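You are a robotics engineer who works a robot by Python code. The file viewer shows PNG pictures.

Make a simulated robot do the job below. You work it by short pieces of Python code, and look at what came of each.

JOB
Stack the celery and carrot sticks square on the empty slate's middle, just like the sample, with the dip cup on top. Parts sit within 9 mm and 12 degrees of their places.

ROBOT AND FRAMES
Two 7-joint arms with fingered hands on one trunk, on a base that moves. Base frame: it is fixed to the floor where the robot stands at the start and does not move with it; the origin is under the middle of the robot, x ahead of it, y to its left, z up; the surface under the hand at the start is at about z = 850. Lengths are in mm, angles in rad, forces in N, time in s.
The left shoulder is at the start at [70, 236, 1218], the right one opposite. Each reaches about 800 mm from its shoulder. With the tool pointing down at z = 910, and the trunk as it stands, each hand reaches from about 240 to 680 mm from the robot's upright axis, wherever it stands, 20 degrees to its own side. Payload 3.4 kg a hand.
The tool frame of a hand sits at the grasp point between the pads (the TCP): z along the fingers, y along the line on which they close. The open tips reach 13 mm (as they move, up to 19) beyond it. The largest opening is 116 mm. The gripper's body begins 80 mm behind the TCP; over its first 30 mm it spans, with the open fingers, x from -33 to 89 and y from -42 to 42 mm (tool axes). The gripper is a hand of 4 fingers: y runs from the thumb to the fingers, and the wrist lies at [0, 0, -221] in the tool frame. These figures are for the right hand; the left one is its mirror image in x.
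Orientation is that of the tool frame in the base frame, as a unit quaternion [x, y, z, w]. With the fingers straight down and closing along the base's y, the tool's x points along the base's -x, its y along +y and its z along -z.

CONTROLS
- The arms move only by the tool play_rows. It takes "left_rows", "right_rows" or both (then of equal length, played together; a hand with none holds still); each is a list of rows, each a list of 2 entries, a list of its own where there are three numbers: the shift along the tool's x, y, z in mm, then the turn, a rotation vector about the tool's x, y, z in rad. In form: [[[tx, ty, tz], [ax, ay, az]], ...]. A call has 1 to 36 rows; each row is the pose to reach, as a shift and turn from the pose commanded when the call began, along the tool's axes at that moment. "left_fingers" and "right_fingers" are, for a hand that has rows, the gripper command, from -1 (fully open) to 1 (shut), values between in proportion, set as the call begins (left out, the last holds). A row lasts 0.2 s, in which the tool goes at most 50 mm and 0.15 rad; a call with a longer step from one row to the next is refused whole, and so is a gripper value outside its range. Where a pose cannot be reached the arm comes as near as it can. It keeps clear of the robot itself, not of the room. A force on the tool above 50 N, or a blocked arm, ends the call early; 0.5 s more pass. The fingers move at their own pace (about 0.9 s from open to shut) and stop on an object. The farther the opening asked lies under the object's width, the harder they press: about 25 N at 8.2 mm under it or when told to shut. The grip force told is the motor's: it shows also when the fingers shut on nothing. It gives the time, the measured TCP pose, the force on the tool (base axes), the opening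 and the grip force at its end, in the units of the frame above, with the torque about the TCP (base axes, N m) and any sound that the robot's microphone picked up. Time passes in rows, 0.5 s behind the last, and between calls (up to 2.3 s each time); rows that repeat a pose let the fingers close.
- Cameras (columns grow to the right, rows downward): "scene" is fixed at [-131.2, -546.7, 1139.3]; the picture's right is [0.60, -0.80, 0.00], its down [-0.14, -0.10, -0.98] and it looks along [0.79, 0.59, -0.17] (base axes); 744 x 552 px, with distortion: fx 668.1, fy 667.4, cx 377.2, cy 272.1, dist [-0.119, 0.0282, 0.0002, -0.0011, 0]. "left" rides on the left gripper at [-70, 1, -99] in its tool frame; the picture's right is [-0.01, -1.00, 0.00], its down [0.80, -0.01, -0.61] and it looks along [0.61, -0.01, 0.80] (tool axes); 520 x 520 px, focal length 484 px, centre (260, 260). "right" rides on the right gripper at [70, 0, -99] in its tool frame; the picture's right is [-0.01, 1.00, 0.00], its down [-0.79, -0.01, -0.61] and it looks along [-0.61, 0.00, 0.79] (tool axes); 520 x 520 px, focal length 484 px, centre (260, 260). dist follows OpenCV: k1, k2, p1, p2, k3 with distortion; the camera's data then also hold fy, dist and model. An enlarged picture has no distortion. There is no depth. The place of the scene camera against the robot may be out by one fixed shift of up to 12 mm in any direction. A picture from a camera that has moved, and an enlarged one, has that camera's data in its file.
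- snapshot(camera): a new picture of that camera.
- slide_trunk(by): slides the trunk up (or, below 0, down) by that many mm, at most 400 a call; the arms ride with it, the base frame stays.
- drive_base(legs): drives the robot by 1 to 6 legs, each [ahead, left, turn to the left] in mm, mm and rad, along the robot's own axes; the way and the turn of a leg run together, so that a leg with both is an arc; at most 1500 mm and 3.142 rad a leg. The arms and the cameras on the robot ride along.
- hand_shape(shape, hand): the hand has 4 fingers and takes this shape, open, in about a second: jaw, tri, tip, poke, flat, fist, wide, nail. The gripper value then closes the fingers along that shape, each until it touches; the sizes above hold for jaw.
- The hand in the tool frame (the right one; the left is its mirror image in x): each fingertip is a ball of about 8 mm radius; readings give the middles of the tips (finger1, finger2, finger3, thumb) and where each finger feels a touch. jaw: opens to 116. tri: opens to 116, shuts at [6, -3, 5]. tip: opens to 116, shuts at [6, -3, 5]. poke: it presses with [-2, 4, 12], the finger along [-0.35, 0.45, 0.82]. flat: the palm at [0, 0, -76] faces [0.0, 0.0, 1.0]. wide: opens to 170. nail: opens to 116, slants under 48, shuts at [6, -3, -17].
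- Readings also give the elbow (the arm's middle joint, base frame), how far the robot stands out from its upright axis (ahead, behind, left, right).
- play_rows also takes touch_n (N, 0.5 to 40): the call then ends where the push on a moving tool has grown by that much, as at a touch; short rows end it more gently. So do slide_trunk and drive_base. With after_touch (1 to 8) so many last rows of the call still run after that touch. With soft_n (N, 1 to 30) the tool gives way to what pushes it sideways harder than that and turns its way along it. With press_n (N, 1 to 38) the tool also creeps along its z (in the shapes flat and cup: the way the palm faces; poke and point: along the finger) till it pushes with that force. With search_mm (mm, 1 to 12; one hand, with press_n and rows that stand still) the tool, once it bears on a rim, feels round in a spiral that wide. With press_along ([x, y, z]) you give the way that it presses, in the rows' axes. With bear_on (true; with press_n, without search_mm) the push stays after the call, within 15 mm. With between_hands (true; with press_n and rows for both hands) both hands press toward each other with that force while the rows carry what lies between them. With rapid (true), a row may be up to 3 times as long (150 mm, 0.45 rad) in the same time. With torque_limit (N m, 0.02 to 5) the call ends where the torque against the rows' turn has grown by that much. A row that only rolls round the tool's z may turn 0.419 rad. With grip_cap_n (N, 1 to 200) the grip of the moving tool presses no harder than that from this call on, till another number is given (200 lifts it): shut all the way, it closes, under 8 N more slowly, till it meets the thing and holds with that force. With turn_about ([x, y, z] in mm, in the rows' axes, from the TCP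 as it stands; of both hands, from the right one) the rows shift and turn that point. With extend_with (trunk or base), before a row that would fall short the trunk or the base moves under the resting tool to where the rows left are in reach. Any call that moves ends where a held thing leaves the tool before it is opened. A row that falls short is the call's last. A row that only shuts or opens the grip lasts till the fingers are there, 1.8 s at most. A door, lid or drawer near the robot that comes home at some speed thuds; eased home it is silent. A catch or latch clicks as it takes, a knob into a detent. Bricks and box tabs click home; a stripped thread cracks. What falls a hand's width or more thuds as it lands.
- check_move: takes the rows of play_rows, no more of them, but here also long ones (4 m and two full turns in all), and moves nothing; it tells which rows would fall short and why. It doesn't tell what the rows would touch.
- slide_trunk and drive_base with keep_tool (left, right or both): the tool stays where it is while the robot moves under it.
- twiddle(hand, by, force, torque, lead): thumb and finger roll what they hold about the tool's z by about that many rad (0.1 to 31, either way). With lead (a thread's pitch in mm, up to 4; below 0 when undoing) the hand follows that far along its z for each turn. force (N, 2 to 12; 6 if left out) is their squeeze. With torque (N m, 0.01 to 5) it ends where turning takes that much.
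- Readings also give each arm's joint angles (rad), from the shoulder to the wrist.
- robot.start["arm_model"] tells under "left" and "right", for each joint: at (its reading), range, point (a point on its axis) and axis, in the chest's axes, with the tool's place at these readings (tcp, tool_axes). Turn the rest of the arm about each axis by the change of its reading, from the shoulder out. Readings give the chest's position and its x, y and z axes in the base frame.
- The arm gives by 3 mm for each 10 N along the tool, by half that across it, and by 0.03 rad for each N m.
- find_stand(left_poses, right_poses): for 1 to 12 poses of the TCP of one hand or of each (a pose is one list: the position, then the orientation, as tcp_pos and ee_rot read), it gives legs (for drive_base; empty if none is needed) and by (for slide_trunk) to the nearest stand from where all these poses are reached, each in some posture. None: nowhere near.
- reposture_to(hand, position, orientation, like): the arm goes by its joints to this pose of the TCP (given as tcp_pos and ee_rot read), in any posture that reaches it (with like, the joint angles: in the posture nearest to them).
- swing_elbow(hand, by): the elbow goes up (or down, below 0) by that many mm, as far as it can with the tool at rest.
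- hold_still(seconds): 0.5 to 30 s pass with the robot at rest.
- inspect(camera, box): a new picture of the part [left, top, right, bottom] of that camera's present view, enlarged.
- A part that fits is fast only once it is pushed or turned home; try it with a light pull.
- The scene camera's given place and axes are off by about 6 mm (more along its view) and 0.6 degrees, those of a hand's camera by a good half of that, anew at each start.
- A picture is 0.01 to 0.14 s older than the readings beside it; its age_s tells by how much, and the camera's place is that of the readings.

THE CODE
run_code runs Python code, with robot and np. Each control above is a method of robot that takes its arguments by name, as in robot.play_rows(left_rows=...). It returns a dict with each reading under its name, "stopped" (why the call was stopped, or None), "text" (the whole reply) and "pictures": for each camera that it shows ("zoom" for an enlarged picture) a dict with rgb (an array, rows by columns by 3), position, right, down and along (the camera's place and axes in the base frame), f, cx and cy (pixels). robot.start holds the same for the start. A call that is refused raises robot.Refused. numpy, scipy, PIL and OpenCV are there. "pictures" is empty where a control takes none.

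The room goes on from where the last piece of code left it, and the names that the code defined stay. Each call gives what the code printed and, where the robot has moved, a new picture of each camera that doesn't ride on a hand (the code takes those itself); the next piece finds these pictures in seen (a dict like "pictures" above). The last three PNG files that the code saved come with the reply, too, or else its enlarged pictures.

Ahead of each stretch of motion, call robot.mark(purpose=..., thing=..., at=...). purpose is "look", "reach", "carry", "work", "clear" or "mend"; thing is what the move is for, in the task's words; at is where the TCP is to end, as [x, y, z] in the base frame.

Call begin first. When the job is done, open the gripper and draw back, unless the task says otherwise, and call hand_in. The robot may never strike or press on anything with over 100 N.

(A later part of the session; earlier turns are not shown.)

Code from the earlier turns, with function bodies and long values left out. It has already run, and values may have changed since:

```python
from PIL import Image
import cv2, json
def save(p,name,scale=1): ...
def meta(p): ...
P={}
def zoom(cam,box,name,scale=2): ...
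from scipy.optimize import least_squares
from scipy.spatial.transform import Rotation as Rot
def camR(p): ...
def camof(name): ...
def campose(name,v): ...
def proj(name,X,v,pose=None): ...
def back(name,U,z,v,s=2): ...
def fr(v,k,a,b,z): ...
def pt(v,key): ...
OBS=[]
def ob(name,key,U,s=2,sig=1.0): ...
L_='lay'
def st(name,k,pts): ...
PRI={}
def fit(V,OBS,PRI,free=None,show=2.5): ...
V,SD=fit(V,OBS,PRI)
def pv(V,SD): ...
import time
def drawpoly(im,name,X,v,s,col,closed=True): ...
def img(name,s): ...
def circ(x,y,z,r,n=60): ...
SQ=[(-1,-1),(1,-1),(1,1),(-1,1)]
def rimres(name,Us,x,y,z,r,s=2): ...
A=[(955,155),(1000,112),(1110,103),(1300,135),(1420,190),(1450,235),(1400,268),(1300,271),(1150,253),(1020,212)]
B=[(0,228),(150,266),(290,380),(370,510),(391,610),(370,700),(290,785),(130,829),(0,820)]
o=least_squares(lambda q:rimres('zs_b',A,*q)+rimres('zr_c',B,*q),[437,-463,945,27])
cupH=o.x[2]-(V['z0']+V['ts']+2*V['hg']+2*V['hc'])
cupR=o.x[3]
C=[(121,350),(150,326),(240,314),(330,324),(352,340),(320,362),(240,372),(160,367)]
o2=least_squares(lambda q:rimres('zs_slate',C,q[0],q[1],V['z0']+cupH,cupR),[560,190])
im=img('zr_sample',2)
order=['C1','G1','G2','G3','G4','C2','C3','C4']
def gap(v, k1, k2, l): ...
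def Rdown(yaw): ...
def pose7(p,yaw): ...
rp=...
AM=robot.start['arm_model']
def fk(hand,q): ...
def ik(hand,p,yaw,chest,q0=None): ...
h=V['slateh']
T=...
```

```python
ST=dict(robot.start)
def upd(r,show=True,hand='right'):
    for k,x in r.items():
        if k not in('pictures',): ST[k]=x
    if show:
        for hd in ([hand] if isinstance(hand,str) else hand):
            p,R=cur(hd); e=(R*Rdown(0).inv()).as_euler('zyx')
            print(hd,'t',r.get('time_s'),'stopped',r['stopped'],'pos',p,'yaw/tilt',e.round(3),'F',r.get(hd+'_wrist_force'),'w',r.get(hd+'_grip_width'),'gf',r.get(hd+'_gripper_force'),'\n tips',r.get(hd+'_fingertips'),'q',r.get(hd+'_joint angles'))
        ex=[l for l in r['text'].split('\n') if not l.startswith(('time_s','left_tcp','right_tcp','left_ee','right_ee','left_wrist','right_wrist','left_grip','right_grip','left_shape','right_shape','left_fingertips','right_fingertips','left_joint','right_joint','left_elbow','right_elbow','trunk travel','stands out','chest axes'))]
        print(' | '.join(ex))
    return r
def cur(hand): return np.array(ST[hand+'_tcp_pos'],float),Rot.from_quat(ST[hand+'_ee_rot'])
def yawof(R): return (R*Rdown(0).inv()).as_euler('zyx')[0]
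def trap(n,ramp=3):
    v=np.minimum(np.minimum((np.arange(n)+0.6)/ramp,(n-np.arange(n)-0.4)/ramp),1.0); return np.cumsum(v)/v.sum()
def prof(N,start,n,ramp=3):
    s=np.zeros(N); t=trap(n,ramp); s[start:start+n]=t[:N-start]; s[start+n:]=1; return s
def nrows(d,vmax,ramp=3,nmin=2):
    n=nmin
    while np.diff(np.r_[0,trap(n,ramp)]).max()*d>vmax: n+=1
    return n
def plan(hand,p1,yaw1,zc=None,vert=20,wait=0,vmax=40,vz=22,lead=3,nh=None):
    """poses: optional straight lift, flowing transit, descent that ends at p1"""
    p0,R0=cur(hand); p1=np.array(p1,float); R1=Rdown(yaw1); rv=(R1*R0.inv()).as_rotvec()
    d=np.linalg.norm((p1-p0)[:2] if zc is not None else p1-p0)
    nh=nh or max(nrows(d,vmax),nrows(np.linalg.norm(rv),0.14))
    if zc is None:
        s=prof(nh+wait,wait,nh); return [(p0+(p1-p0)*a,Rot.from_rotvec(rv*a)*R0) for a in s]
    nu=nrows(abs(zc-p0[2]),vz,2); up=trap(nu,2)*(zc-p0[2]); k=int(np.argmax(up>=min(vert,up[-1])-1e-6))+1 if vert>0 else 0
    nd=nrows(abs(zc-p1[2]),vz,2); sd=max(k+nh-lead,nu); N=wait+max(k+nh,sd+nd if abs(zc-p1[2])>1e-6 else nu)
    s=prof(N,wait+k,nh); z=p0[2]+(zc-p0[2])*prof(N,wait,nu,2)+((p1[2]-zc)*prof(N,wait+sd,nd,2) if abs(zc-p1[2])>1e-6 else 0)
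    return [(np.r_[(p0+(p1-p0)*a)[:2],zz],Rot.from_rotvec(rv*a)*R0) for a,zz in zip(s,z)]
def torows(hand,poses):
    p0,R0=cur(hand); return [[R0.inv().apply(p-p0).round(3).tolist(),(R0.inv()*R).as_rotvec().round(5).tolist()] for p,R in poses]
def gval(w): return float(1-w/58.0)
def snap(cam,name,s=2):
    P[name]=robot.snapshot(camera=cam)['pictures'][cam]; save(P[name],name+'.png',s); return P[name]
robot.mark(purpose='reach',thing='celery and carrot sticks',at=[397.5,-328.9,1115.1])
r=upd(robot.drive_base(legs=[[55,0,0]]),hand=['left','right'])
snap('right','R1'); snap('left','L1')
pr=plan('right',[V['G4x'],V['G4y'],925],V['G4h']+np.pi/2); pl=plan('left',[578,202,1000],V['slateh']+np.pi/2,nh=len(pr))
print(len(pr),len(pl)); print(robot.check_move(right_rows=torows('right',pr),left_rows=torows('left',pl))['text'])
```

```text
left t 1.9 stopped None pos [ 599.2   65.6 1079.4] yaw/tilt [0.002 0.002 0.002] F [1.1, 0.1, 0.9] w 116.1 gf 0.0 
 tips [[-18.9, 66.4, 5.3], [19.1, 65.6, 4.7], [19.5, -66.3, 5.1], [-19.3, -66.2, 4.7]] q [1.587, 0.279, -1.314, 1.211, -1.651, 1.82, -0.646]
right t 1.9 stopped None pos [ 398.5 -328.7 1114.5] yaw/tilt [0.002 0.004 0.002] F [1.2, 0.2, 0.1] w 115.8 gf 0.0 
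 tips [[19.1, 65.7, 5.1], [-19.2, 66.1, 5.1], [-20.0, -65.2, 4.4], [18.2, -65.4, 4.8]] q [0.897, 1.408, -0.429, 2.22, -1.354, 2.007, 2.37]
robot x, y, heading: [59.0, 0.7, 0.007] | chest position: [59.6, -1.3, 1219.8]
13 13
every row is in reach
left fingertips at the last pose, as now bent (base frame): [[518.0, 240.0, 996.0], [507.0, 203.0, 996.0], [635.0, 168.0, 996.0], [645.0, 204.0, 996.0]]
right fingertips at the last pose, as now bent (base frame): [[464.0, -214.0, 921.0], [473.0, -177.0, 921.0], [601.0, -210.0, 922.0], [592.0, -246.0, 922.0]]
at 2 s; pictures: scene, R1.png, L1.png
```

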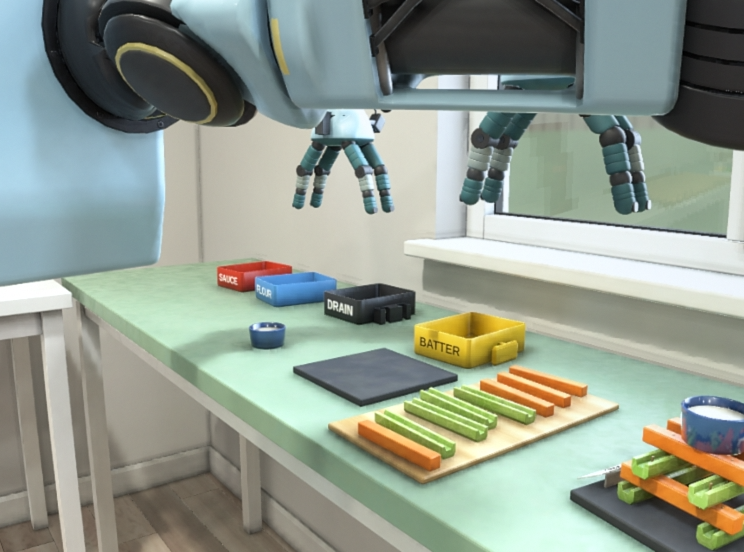

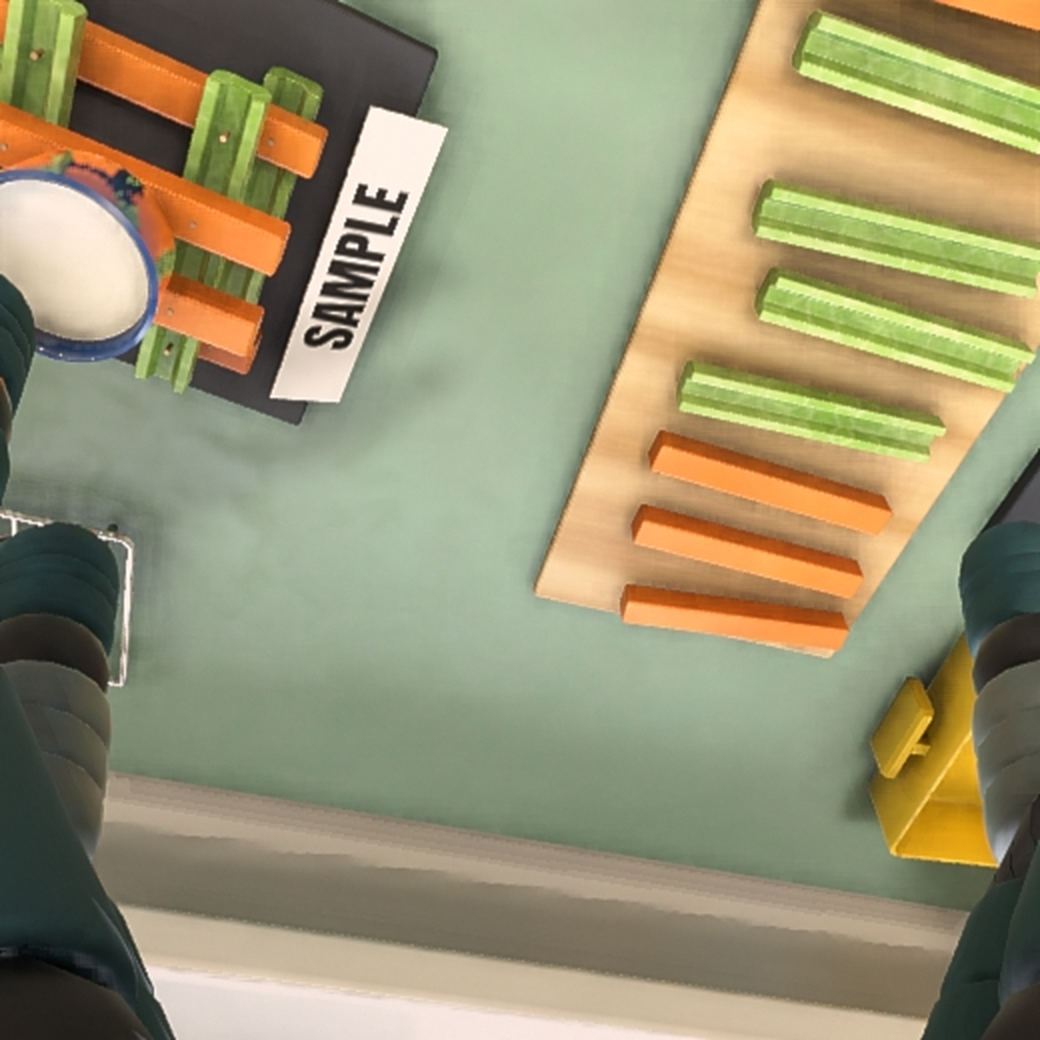

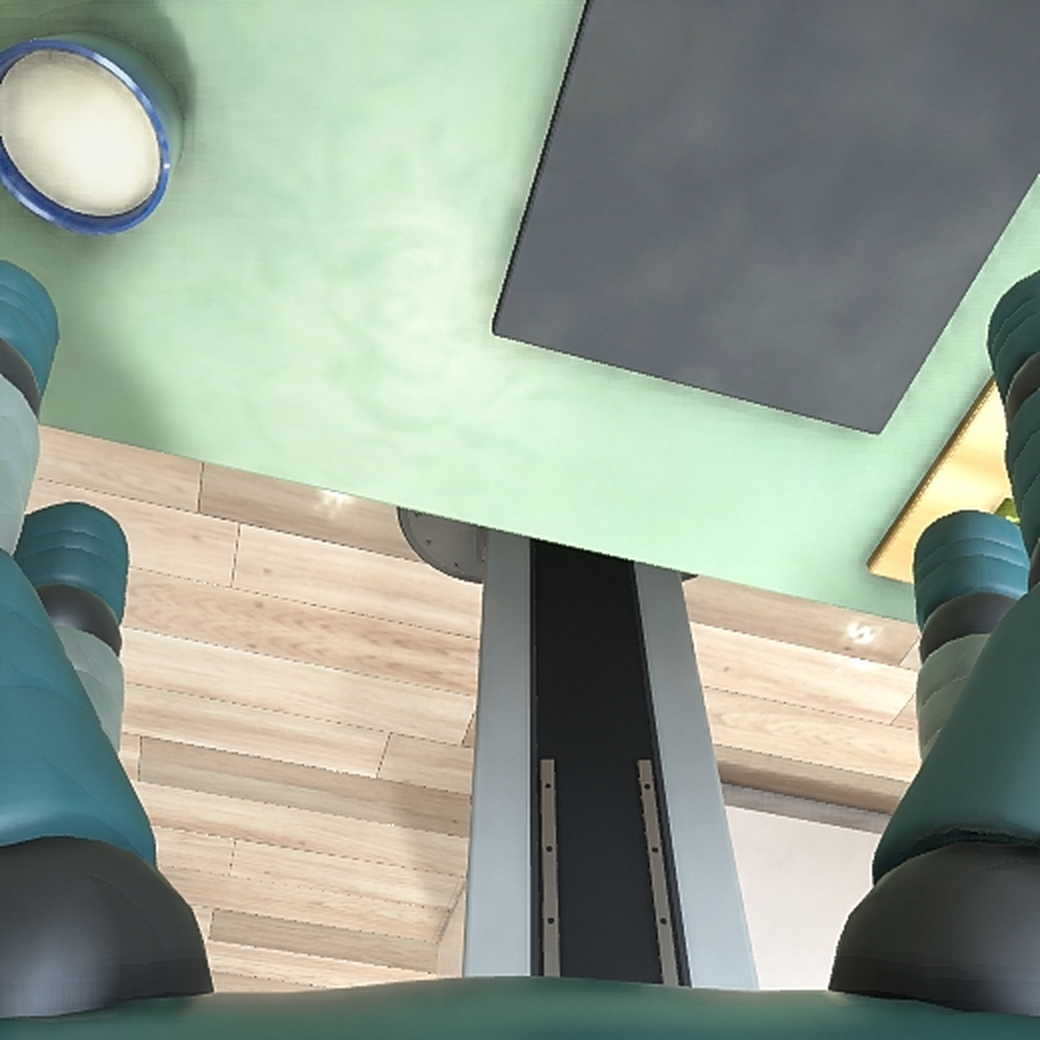

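```python
robot.mark(purpose='reach',thing='celery stick (left hand to the dip cup)',at=[V['G4x'],V['G4y'],925])
pr=plan('right',[V['G4x'],V['G4y'],925],V['G4h']+np.pi/2,nh=15); pl=plan('left',[578,202,1000],V['slateh']+np.pi/2,nh=15)
r=upd(robot.play_rows(right_rows=torows('right',pr),left_rows=torows('left',pl),right_fingers=gval(24)),hand=['left','right'])
snap('right','R2'); snap('left','L2')
```

```text
left t 6.3 stopped None pos [ 576.   204.9 1001. ] yaw/tilt [ 1.303 -0.002 -0.003] F [0.1, -0.9, -0.1] w 116.1 gf 0.0 
 tips [[-18.9, 66.4, 5.3], [19.1, 65.6, 4.7], [19.5, -66.3, 5.1], [-19.3, -66.2, 4.7]] q [1.384, 0.744, -1.292, 1.574, -1.709, 1.716, 0.534]
right t 6.3 stopped None pos [ 533.1 -211.7  926.8] yaw/tilt [ 1.32  -0.006 -0.005] F [-0.3, 0.1, 0.0] w 23.5 gf 0.1 
 tips [[19.1, 20.3, 4.4], [-19.1, 21.0, 4.6], [-19.4, -20.1, 3.9], [18.9, -20.5, 5.5]] q [1.009, 0.813, -1.072, 1.777, -1.936, 1.709, 1.093]
left joints allow a turn about the tool's z of: [3.491, -2.443] | right joints allow a turn about the tool's z of: [2.094, -4.014] | robot x, y, heading: [59.1, 0.7, 0.007] | chest position: [58.3, 0.7, 1215.5]
at 6 s; pictures: scene, R2.png, L2.png
```

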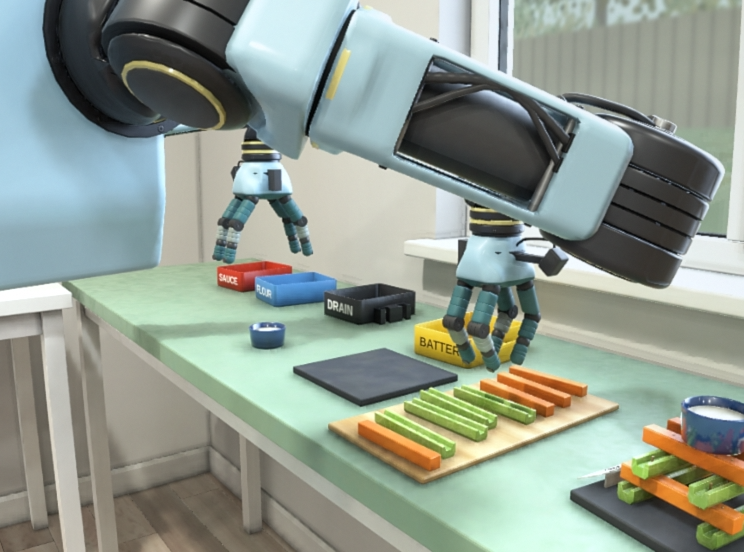

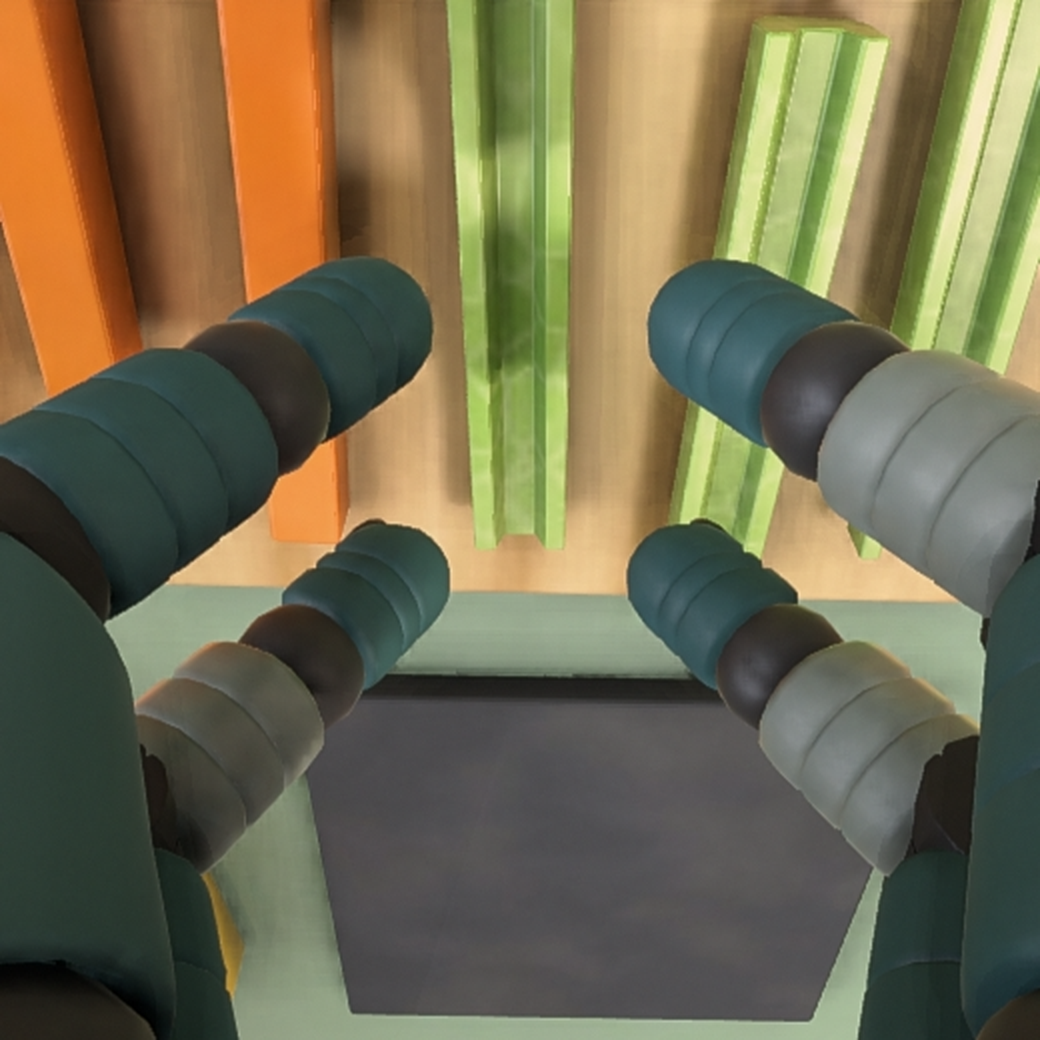

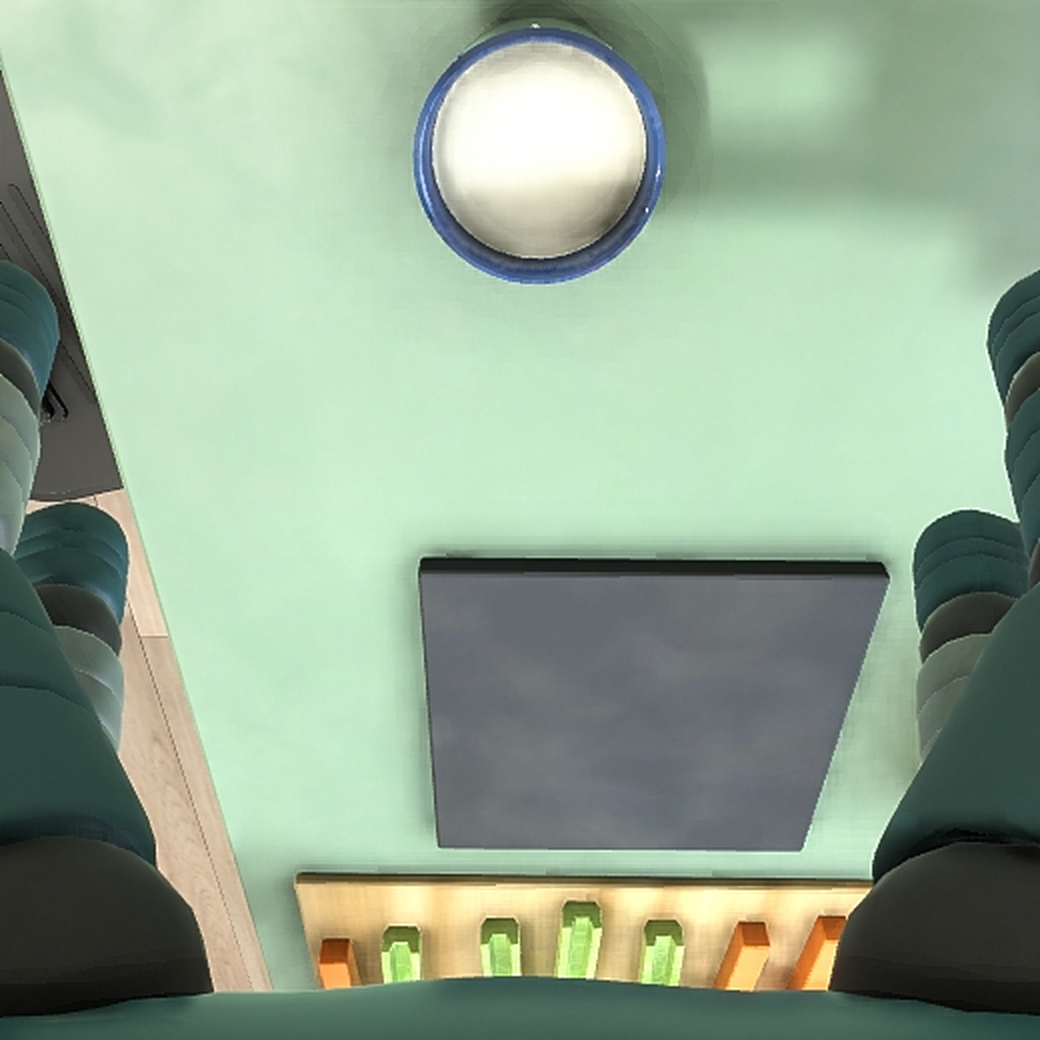

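```python
zoom('scene',[425,260,585,400],'zs_h1')
zoom('right',[150,110,390,350],'R2z')
zoom('left',[135,260,455,520],'L2z')
TCP={'R2':cur('right'),'R2z':cur('right'),'L2':cur('left'),'L2z':cur('left')}; TIPS={'R2z':ST['right_fingertips'],'L2':ST['left_fingertips']}
```

```text
zs_h1 (552, 744, 3) 2587.6 -130.0 47.4
R2z (520, 520, 3) 1048.9 238.3 325.0
L2z (520, 520, 3) 786.7 203.1 97.5
at 6 s; pictures: zs_h1.png, R2z.png, L2z.png
```

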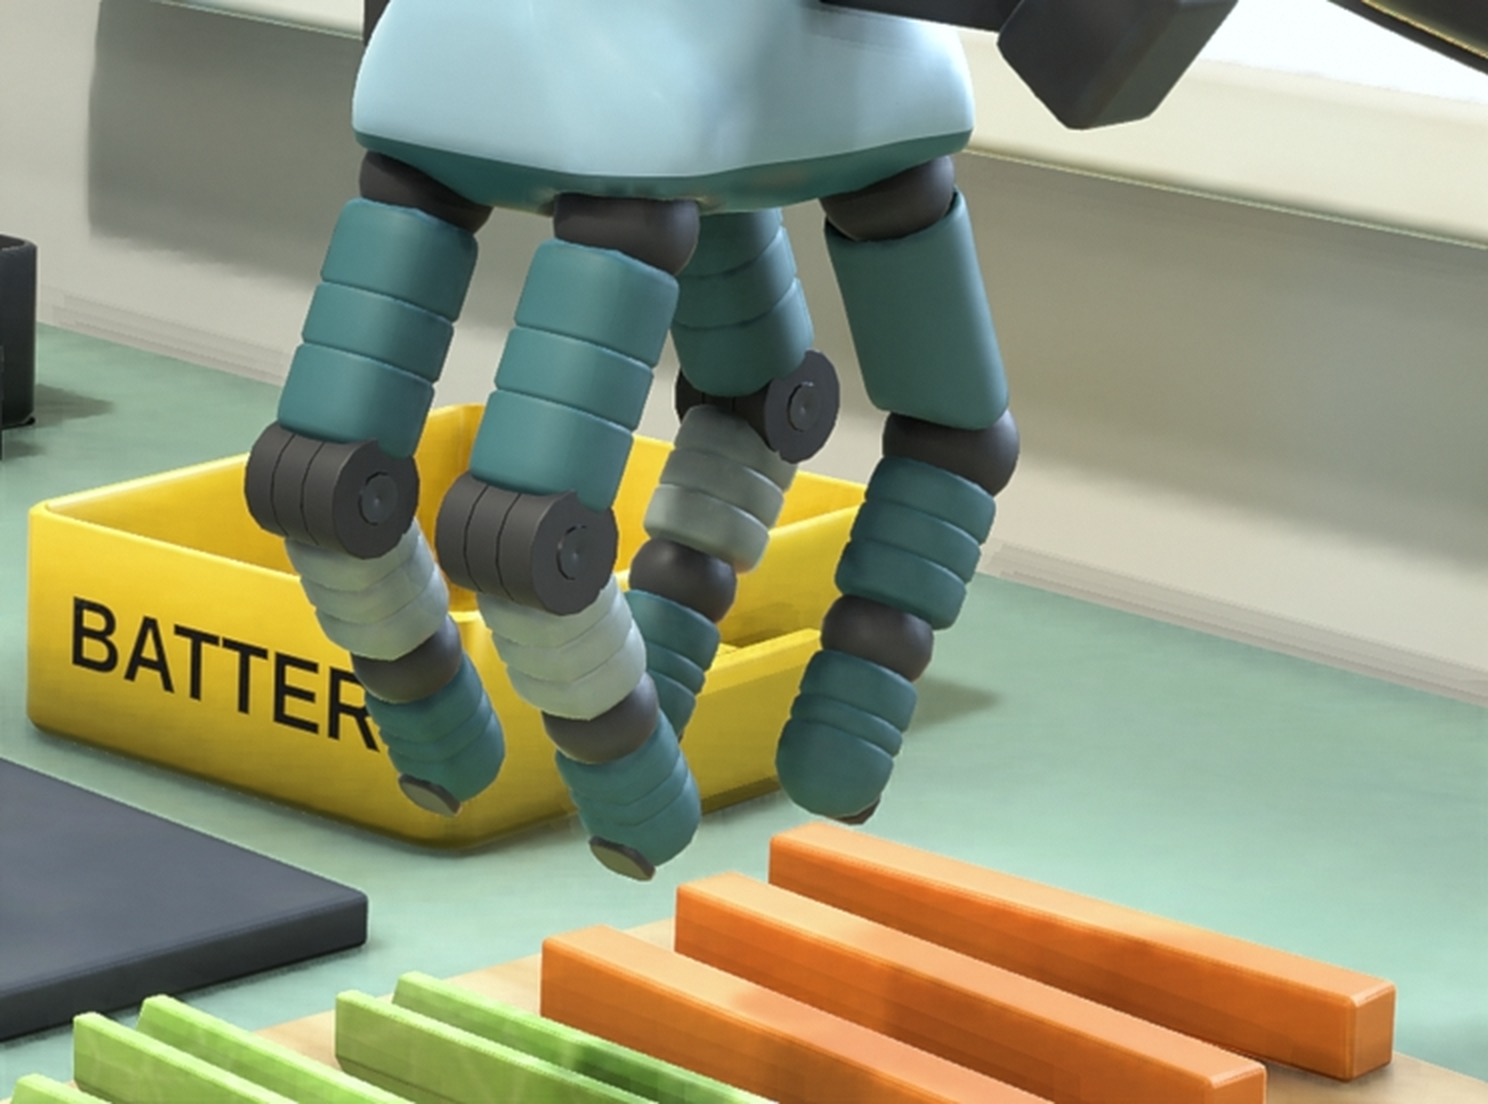

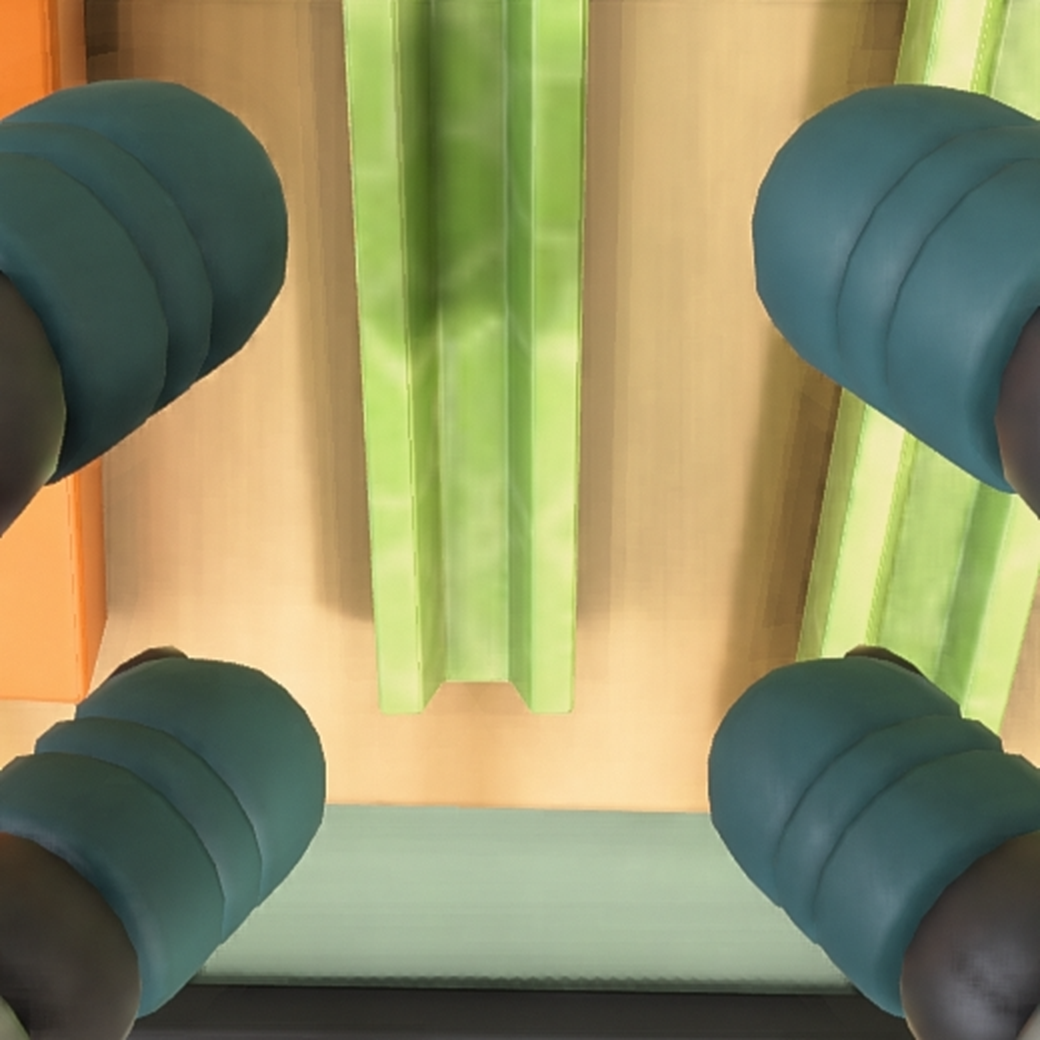

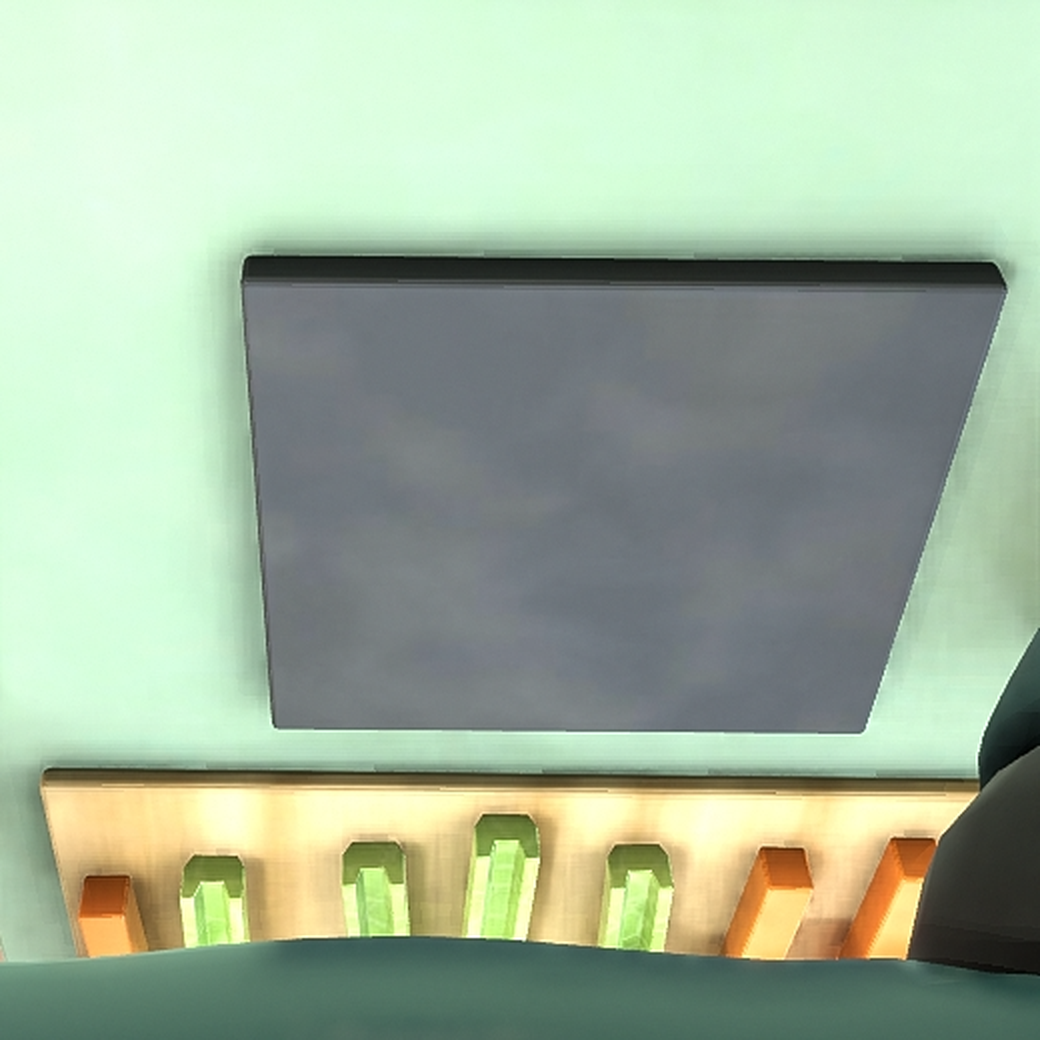

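```python
POSEID={}  # picture -> arm pose id (own small error)
for n in P:
    if n.startswith(('zr','right0')): POSEID[n]='pR0'
    if n.startswith(('zl','left0')): POSEID[n]='pL0'
POSEID.update(R1='pR1',L1='pL1',R2='pR2',R2z='pR2',L2='pL2',L2z='pL2')
def addpose(pid):
    for i in range(3):
        V.setdefault(pid+'t%d'%i,0.); V.setdefault(pid+'r%d'%i,0.); PRI[pid+'t%d'%i]=(0,0.6); PRI[pid+'r%d'%i]=(0,0.002)
for pid in set(POSEID.values()): addpose(pid)
def campose(name,v,own=True):
    p=P[name]; c=camof(name); R=camR(p)
    d=np.array([v[c+'t%d'%i] for i in range(3)]); w=np.array([v[c+'r%d'%i] for i in range(3)])
    o=np.array(p['position'])+R@d; R=R@Rot.from_rotvec(w).as_matrix()
    pid=POSEID.get(name)
    if own and pid and pid+'t0' in v:
        o=o+[v[pid+'t%d'%i] for i in range(3)]; R=Rot.from_rotvec([v[pid+'r%d'%i] for i in range(3)]).as_matrix()@R
    return o,R
st('R2z','G4',{(1,1,1):(379,714),(-1,1,1):(573,714)})
st('R2','G3',{(1,-1,1):(767,30),(-1,-1,1):(890,38)})
st('R2','G2',{(1,1,1):(862,558)})
st('R2','C2',{(1,1,1):(271,541),(-1,1,1):(339,544)})
st('R2','slate',{(1,1,1):(350,1014),(-1,1,1):(812,1022)})
st('L2z','slate',{(-1,1,1):(241,281),(1,1,1):(1009,289),(1,-1,1):(864,733),(-1,-1,1):(273,728),(-1,1,0):(244,255),(1,1,0):(998,262)})
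st('L2z','board',{(-1,1,1):(40,783)})
st('L2z','G1',{(-1,1,1):(181,894),(1,1,1):(244,896)})
st('L2z','G2',{(-1,1,1):(343,881),(1,1,1):(408,882)})
st('L2z','G3',{(-1,1,1):(474,855),(1,1,1):(541,856)})
st('L2z','G4',{(-1,1,1):(609,885),(1,1,1):(674,886)})
st('L2z','C1',{(-1,1,1):(79,916),(1,1,1):(126,916)})
st('L2z','C2',{(-1,1,1):(765,888),(1,1,1):(814,889)})
st('L1','slate',{(-1,1,1):(493,334),(-1,-1,1):(879,435)})
st('L1','board',{(-1,1,1):(867,572)})
st('R1','board',{(1,-1,1):(534,596),(1,1,1):(832,658)})
st('R1','C2',{(-1,1,1):(893,512),(1,1,1):(879,535),(1,-1,1):(652,470)})
st('R1','C3',{(-1,1,1):(864,577),(1,1,1):(851,599),(1,-1,1):(634,543)})
st('R1','C4',{(-1,1,1):(850,629),(1,1,1):(839,650),(1,-1,1):(622,621)})
st('R1','G4',{(-1,1,1):(946,428),(1,1,1):(927,461),(1,-1,1):(681,409)})
st('R1','G3',{(-1,1,1):(1036,355),(1,1,1):(1012,392),(1,-1,1):(760,318)})
ob('R1',('smp',1,1,1),(299,425)); ob('R1',('pin',3,-1,1),(222,139)); ob('R1',('pin',4,1,1),(170,313)); ob('R1',('pin',3,-1,-1),(35,55))
OBS=[o for o in OBS if not(o[0]=='zr_c' and o[1]==('lay',4,1,1,1,1))]
# fingertip outlines: (picture, finger index, pixel)
SIL=[('R2z',3,(288,235)),('R2z',3,(150,81)),('R2z',3,(245,122)),('R2z',0,(753,240)),('R2z',0,(895,85)),('R2z',0,(797,127)),
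     ('R2z',2,(326,785)),('R2z',2,(205,658)),('R2z',2,(290,692)),('R2z',1,(708,780)),('R2z',1,(835,657)),('R2z',1,(745,690)),
     ('L2',3,(60,325)),('L2',0,(988,330)),('L2',2,(128,565)),('L2',2,(75,503)),('L2',1,(915,570)),('L2',1,(970,511))]
def silres(v):
    out=[]
    for n,i,U in SIL:
        p=P[n]; o,R=campose(n,v,False); d=R@np.array([(U[0]/2-p['cx'])/p['f'],(U[1]/2-p['cy'])/p['f'],1]); d/=np.linalg.norm(d)
        c=TCP[n][0]+TCP[n][1].apply(TIPS[n][i]); out.append(np.linalg.norm(np.cross(c-o,d))-8)
    return np.array(out)
print('left outline test',silres(V).round(1))
```

```text
left outline test [ 1.200e+00  3.000e-01  1.300e+00 -8.000e-01 -3.000e-01 -4.000e-01
  9.000e-01  1.300e+00  1.600e+00  1.000e-01  3.000e-01  4.000e-01
  1.043e+02  1.005e+02  1.079e+02  1.128e+02  1.030e+02  1.080e+02]
at 6 s; pictures: none, as the robot has not moved
```

```python
SIL=SIL[:12]+[('L2',0,(60,325)),('L2',3,(988,330)),('L2',1,(128,565)),('L2',1,(75,503)),('L2',2,(915,570)),('L2',2,(970,511))]
print(silres(V).round(1))
def fit(V,OBS,PRI,free=None,show=2.5,extra=None):
    ks=list(free or V.keys())
    def res(x):
        v=dict(V); v.update(zip(ks,x)); poses={n:campose(n,v) for n in set(o[0] for o in OBS)}
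        r=[(proj(n,pt(v,key),v,poses[n])[0]-U)/sg for n,key,U,sg in OBS]
        return np.r_[np.concatenate(r),[(v[k]-m)/s for k,(m,s) in PRI.items() if k in ks],extra(v) if extra else []]
    o=least_squares(res,[V[k] for k in ks],x_scale='jac',loss='soft_l1',f_scale=2.0,max_nfev=25)
    v=dict(V); v.update(zip(ks,o.x)); r=o.fun[:2*len(OBS)].reshape(-1,2)
    print('rms',np.sqrt((r**2).mean()))
    for q,rr in zip(OBS,r):
        if np.hypot(*rr)>show: print(q[0],q[1],rr.round(1))
    sd=dict(zip(ks,np.sqrt(np.diag(np.linalg.pinv(o.jac.T@o.jac)))))
    return v,sd
t=time.time(); V,SD=fit(V,OBS,PRI,show=3,extra=lambda v:silres(v)/0.7); print(time.time()-t); pv(V,SD); print(silres(V).round(1))
```

```text
[ 1.2  0.3  1.3 -0.8 -0.3 -0.4  0.9  1.3  1.6  0.1  0.3  0.4  0.1  3.5
 -1.  -0.5  2.7  0.2]
rms 0.9196229118037225
zr_c ('lay', 4, 1, -1, 1, 0) [ 0.2 -3.2]
zs_b ('lay', 4, -1, -1, -1, 0) [0.2 3.4]
zs_b ('lay', 2, -1, 1, -1, 0) [-1.9  4.4]
zs_b ('lay', 1, -1, -1, -1, 1) [-1.2 -2.9]
zs_c ('G1', 1, 1, 1) [-0.4 -3.4]
22.758234977722168
z0 850.8±0.8; ts 8.9±0.2; tb 6.8±0.2; Sa 159.3±0.4; Sb 158.6±0.4; Ba 308.0±0.7; Bb 158.8±0.4; wc 13.0±0.1; hc 13.7±0.1; Lc 109.1±0.2; wg 17.6±0.1; hg 14.2±0.1; Lg 109.6±0.2; d1 40.0±0.1; d2 40.0±0.1; d3 28.0±0.1; d4 16.0±0.1; pinh2 1.2±0.2; pinh3 1.1±0.2; pinh4 1.3±0.2; St0 2.5±1.4; Sr0 0.006±0.001; St1 -3.6±0.8; Sr1 -0.004±0.002; St2 9.6±1.4; Sr2 -0.006±0.001; Rt0 -3.2±0.4; Rr0 0.001±0.002; Rt1 -2.2±0.4; Rr1 -0.002±0.002; Rt2 3.7±1.0; Rr2 -0.002±0.002; Lt0 1.0±0.6; Lr0 -0.004±0.002; Lt1 1.5±0.6; Lr1 -0.006±0.002; Lt2 -6.1±0.8; Lr2 -0.002±0.002; slatex 562.3±0.5; slatey -21.0±0.5; slateh -0.269±0.002; smpx 439.3±0.9; smpy -464.4±0.8; smph -0.434±0.003; stkx 439.6±0.8; stky -464.6±0.8; stkh -0.438±0.002; boardx 517.0±0.6; boardy -207.5±0.5;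 boardh -0.280±0.002; C1x 380.5±0.6; C1y -188.1±0.5; C1h -0.239±0.003; G1x 411.8±0.5; G1y -186.0±0.5; G1h -0.297±0.003; G2x 462.4±0.5; G2y -191.7±0.5; G2h -0.233±0.003; G3x 499.1±0.6; G3y -186.4±0.5; G3h -0.302±0.003; G4x 535.4±0.6; G4y -212.7±0.5; G4h -0.247±0.003; C2x 572.3±0.6; C2y -223.1±0.6; C2h -0.331±0.003; C3x 610.4±0.7; C3y -228.0±0.6; C3h -0.315±0.003; C4x 651.7±0.8; C4y -229.3±0.7; C4h -0.182±0.004; pR2t0 -0.618±0.531; pR2r0 0.000±0.002; pR2t1 0.497±0.520; pR2r1 0.001±0.002; pR2t2 -0.061±0.491; pR2r2 0.001±0.002; pR1t0 -0.089±0.497; pR1r0 -0.002±0.002; pR1t1 -0.451±0.578; pR1r1 0.001±0.002; pR1t2 -0.617±0.539; pR1r2 -0.001±0.001; pR0t0 0.213±0.481; pR0r0 0.001±0.002; pR0t1 -0.404±0.530; pR0r1 -0.001±0.001; pR0t2 0.091±0.450; pR0r2 -0.000±0.001; pL1t0 -0.148±0.552; pL1r0 0.001±0.002; pL1t1 0.294±0.558; pL1r1 0.001±0.002; pL1t2 0.186±0.581; pL1r2 -0.001±0.002; pL2t0 0.367±0.563; pL2r0 -0.002±0.002; pL2t1 -0.244±0.560; pL2r1 -0.000±0.002; pL2t2 0.530±0.613; pL2r2 0.000±0.002; pL0t0 0.166±0.534; pL0r0 0.002±0.002; pL0t1 0.283±0.541; pL0r1 -0.001±0.002; pL0t2 -0.179±0.565; pL0r2 -0.000±0.002
[ 0.5 -0.7  0.1  0.2 -1.  -0.3  0.2  0.6  0.8  0.9 -0.2  0.7  0.2  0.3
 -0.6 -0.4 -0.3 -0.1]
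at 6 s; pictures: none, as the robot has not moved
```

```python
def stickdraw(im,name,k,v,s,col=(255,0,255)):
    drawpoly(im,name,[pt(v,(k,a,b,1)) for a,b in SQ],v,s,col)
def overlay(name,keys,s=2,extra=None):
    im=img(name,s)
    for k in keys: stickdraw(im,name,k,V,s)
    if extra: extra(im)
    Image.fromarray(im).save(name+'.png')
def move(hand,poses,w=None,show=True,**kw):
    a={hand+'_rows':torows(hand,poses)}
    if w is not None: a[hand+'_fingers']=gval(w)
    return upd(robot.play_rows(**a,**kw),show,hand)
def tipsbase(hand='right'):
    p,R=cur(hand); return p+R.apply(ST[hand+'_fingertips'])
def instick(k,X):
    d=np.atleast_2d(X)[:,:2]-[V[k+'x'],V[k+'y']]; h=V[k+'h']; return np.c_[d@[np.cos(h),np.sin(h)],d@[-np.sin(h),np.cos(h)],np.atleast_2d(X)[:,2]].round(1)
g=fr(V,'G4',0,12,872)
robot.mark(purpose='reach',thing='celery stick',at=g.tolist())
move('right',plan('right',[g[0],g[1],887],V['G4h']+np.pi/2,vmax=16),w=20.5)
snap('right','R3'); overlay('R3',['G2','G3','G4','C2','C3']); print(instick('G4',tipsbase()))
```

```text
right t 7.8 stopped None pos [ 537.5 -200.7  886.5] yaw/tilt [ 1.32  -0.     0.003] F [-0.2, 0.7, 1.0] w 20.8 gf 0.0 
 tips [[19.2, 18.1, 4.1], [-19.2, 17.6, 4.5], [-19.1, -18.1, 4.0], [18.7, -18.3, 4.5]] q [0.963, 0.763, -1.114, 1.698, -1.991, 1.628, 1.073]
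right joints allow a turn about the tool's z of: [2.269, -4.014] | robot x, y, heading: [59.1, 0.7, 0.007] | chest position: [58.3, 0.8, 1215.5]
[[-19.1  -7.  882.4]
 [-18.5  31.4 882.1]
 [ 17.2  31.2 882.5]
 [ 17.3  -6.6 881.9]]
at 8 s; pictures: scene, R3.png
```

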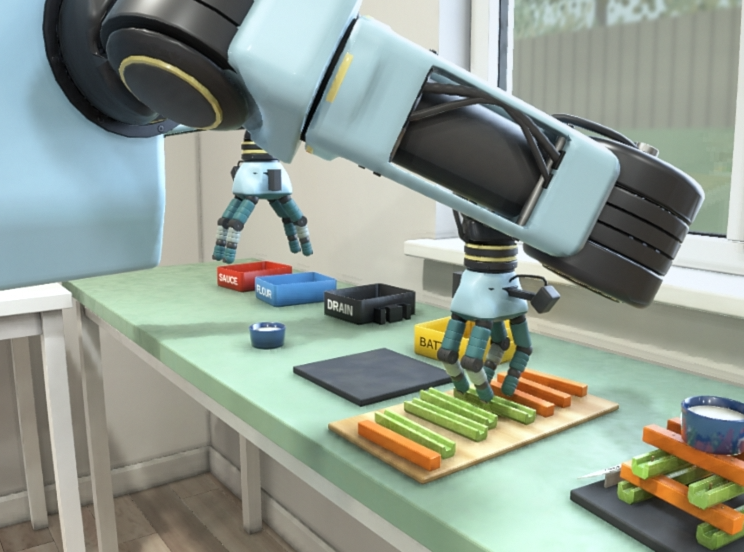

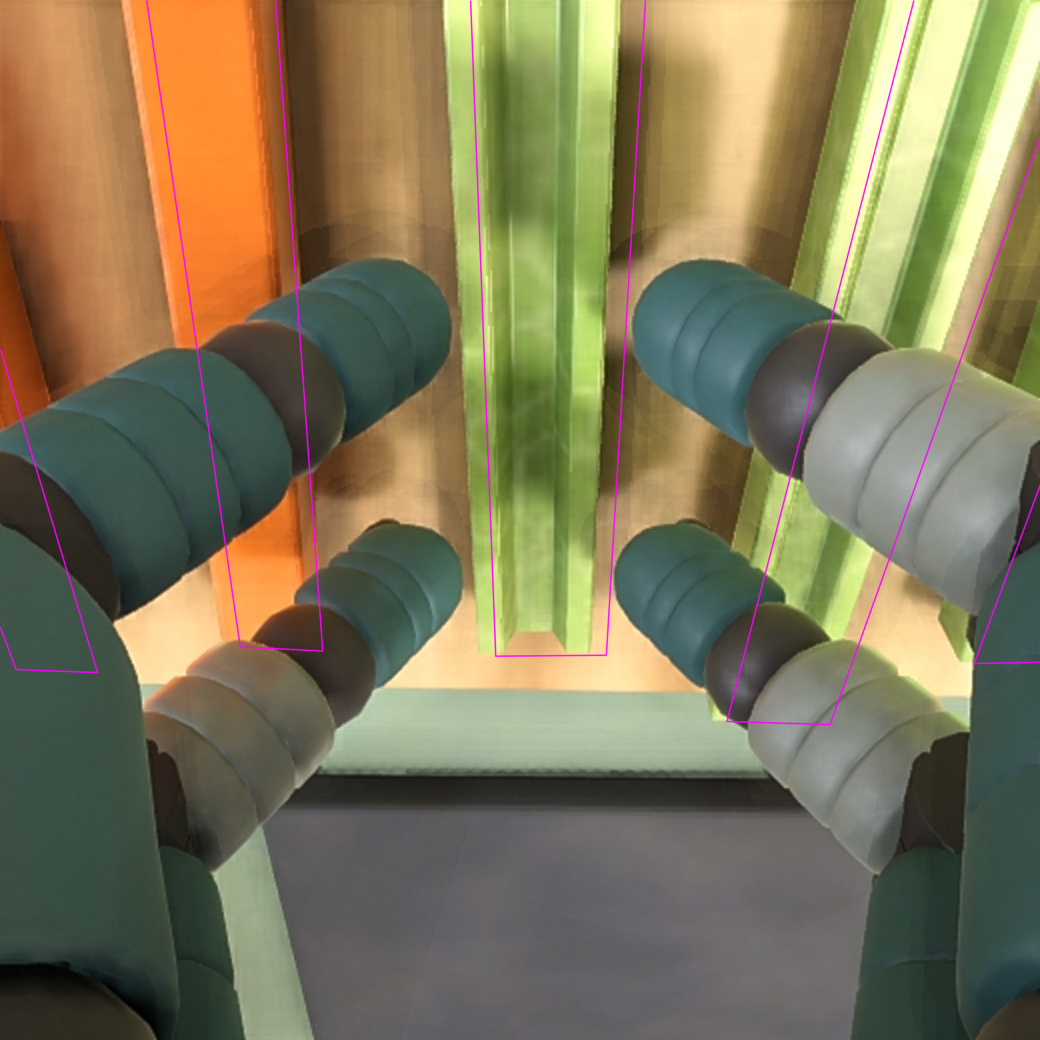

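```python
TCP['R3']=cur('right')
s0=robot.start
TCP['right0']=(np.array(s0['right_tcp_pos']),Rot.from_quat(s0['right_ee_rot']))
for n in['right0','R2','R3']:
    p,R=TCP[n]; print(n,R.inv().apply(np.array(P[n]['position'])-p).round(2),(R.inv().as_matrix()@camR(P[n])).T.round(4).tolist(),P[n]['age_s'])
r=robot.snapshot(camera='right'); print(r['text']); print(meta(r['pictures']['right']),meta(P['R3']))
print(np.abs(r['pictures']['right']['rgb'].astype(float)-P['R3']['rgb']).mean())
ch=np.array(ST['chest position']); CA=np.array(ST['chest axes']).T
t_,R_,_=fk('right',ST['right_joint angles']); print(ch+CA@t_, ST['right_tcp_pos'])
t_,R_,_=fk('right',[1.009, 0.813, -1.072, 1.777, -1.936, 1.709, 1.093]); print(ch+CA@t_, TCP['R2'][0])
zoom('scene',[425,320,555,430],'zs_h2')
```

```text
right0 [ 69.7    2.5  -98.46] [[-0.0083, 1.0, -0.0001], [-0.7942, -0.0067, -0.6077], [-0.6076, -0.005, 0.7942]] 0.028
R2 [ 67.92   1.54 -99.29] [[-0.0091, 1.0, -0.0012], [-0.7944, -0.0079, -0.6074], [-0.6074, -0.0046, 0.7944]] 0.023
R3 [ 68.57  -1.62 -98.99] [[-0.0088, 1.0, -0.002], [-0.7949, -0.0083, -0.6067], [-0.6067, -0.0038, 0.7949]] 0.023
taken
{'position': [522.0, -267.8, 985.3], 'right': [-0.9664, 0.2569, 0.0024], 'down': [0.2052, 0.7662, 0.6089], 'along': [0.1546, 0.589, -0.7932], 'f': 484.1, 'cx': 260.0, 'cy': 260.0, 'age_s': 0.023} {'position': [522.0, -267.8, 985.3], 'right': [-0.9664, 0.2569, 0.0024], 'down': [0.2052, 0.7662, 0.6089], 'along': [0.1546, 0.589, -0.7932], 'f': 484.1, 'cx': 260.0, 'cy': 260.0, 'age_s': 0.023}
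6.649222140039448
[ 535.37252191 -199.10992456  887.98656805] [537.5, -200.7, 886.5]
[ 529.59305275 -208.89355607  928.02348419] [ 533.1 -211.7  926.8]
zs_h2 (552, 744, 3) 3272.9 -188.0 -235.2
at 8 s; pictures: zs_h2.png
```

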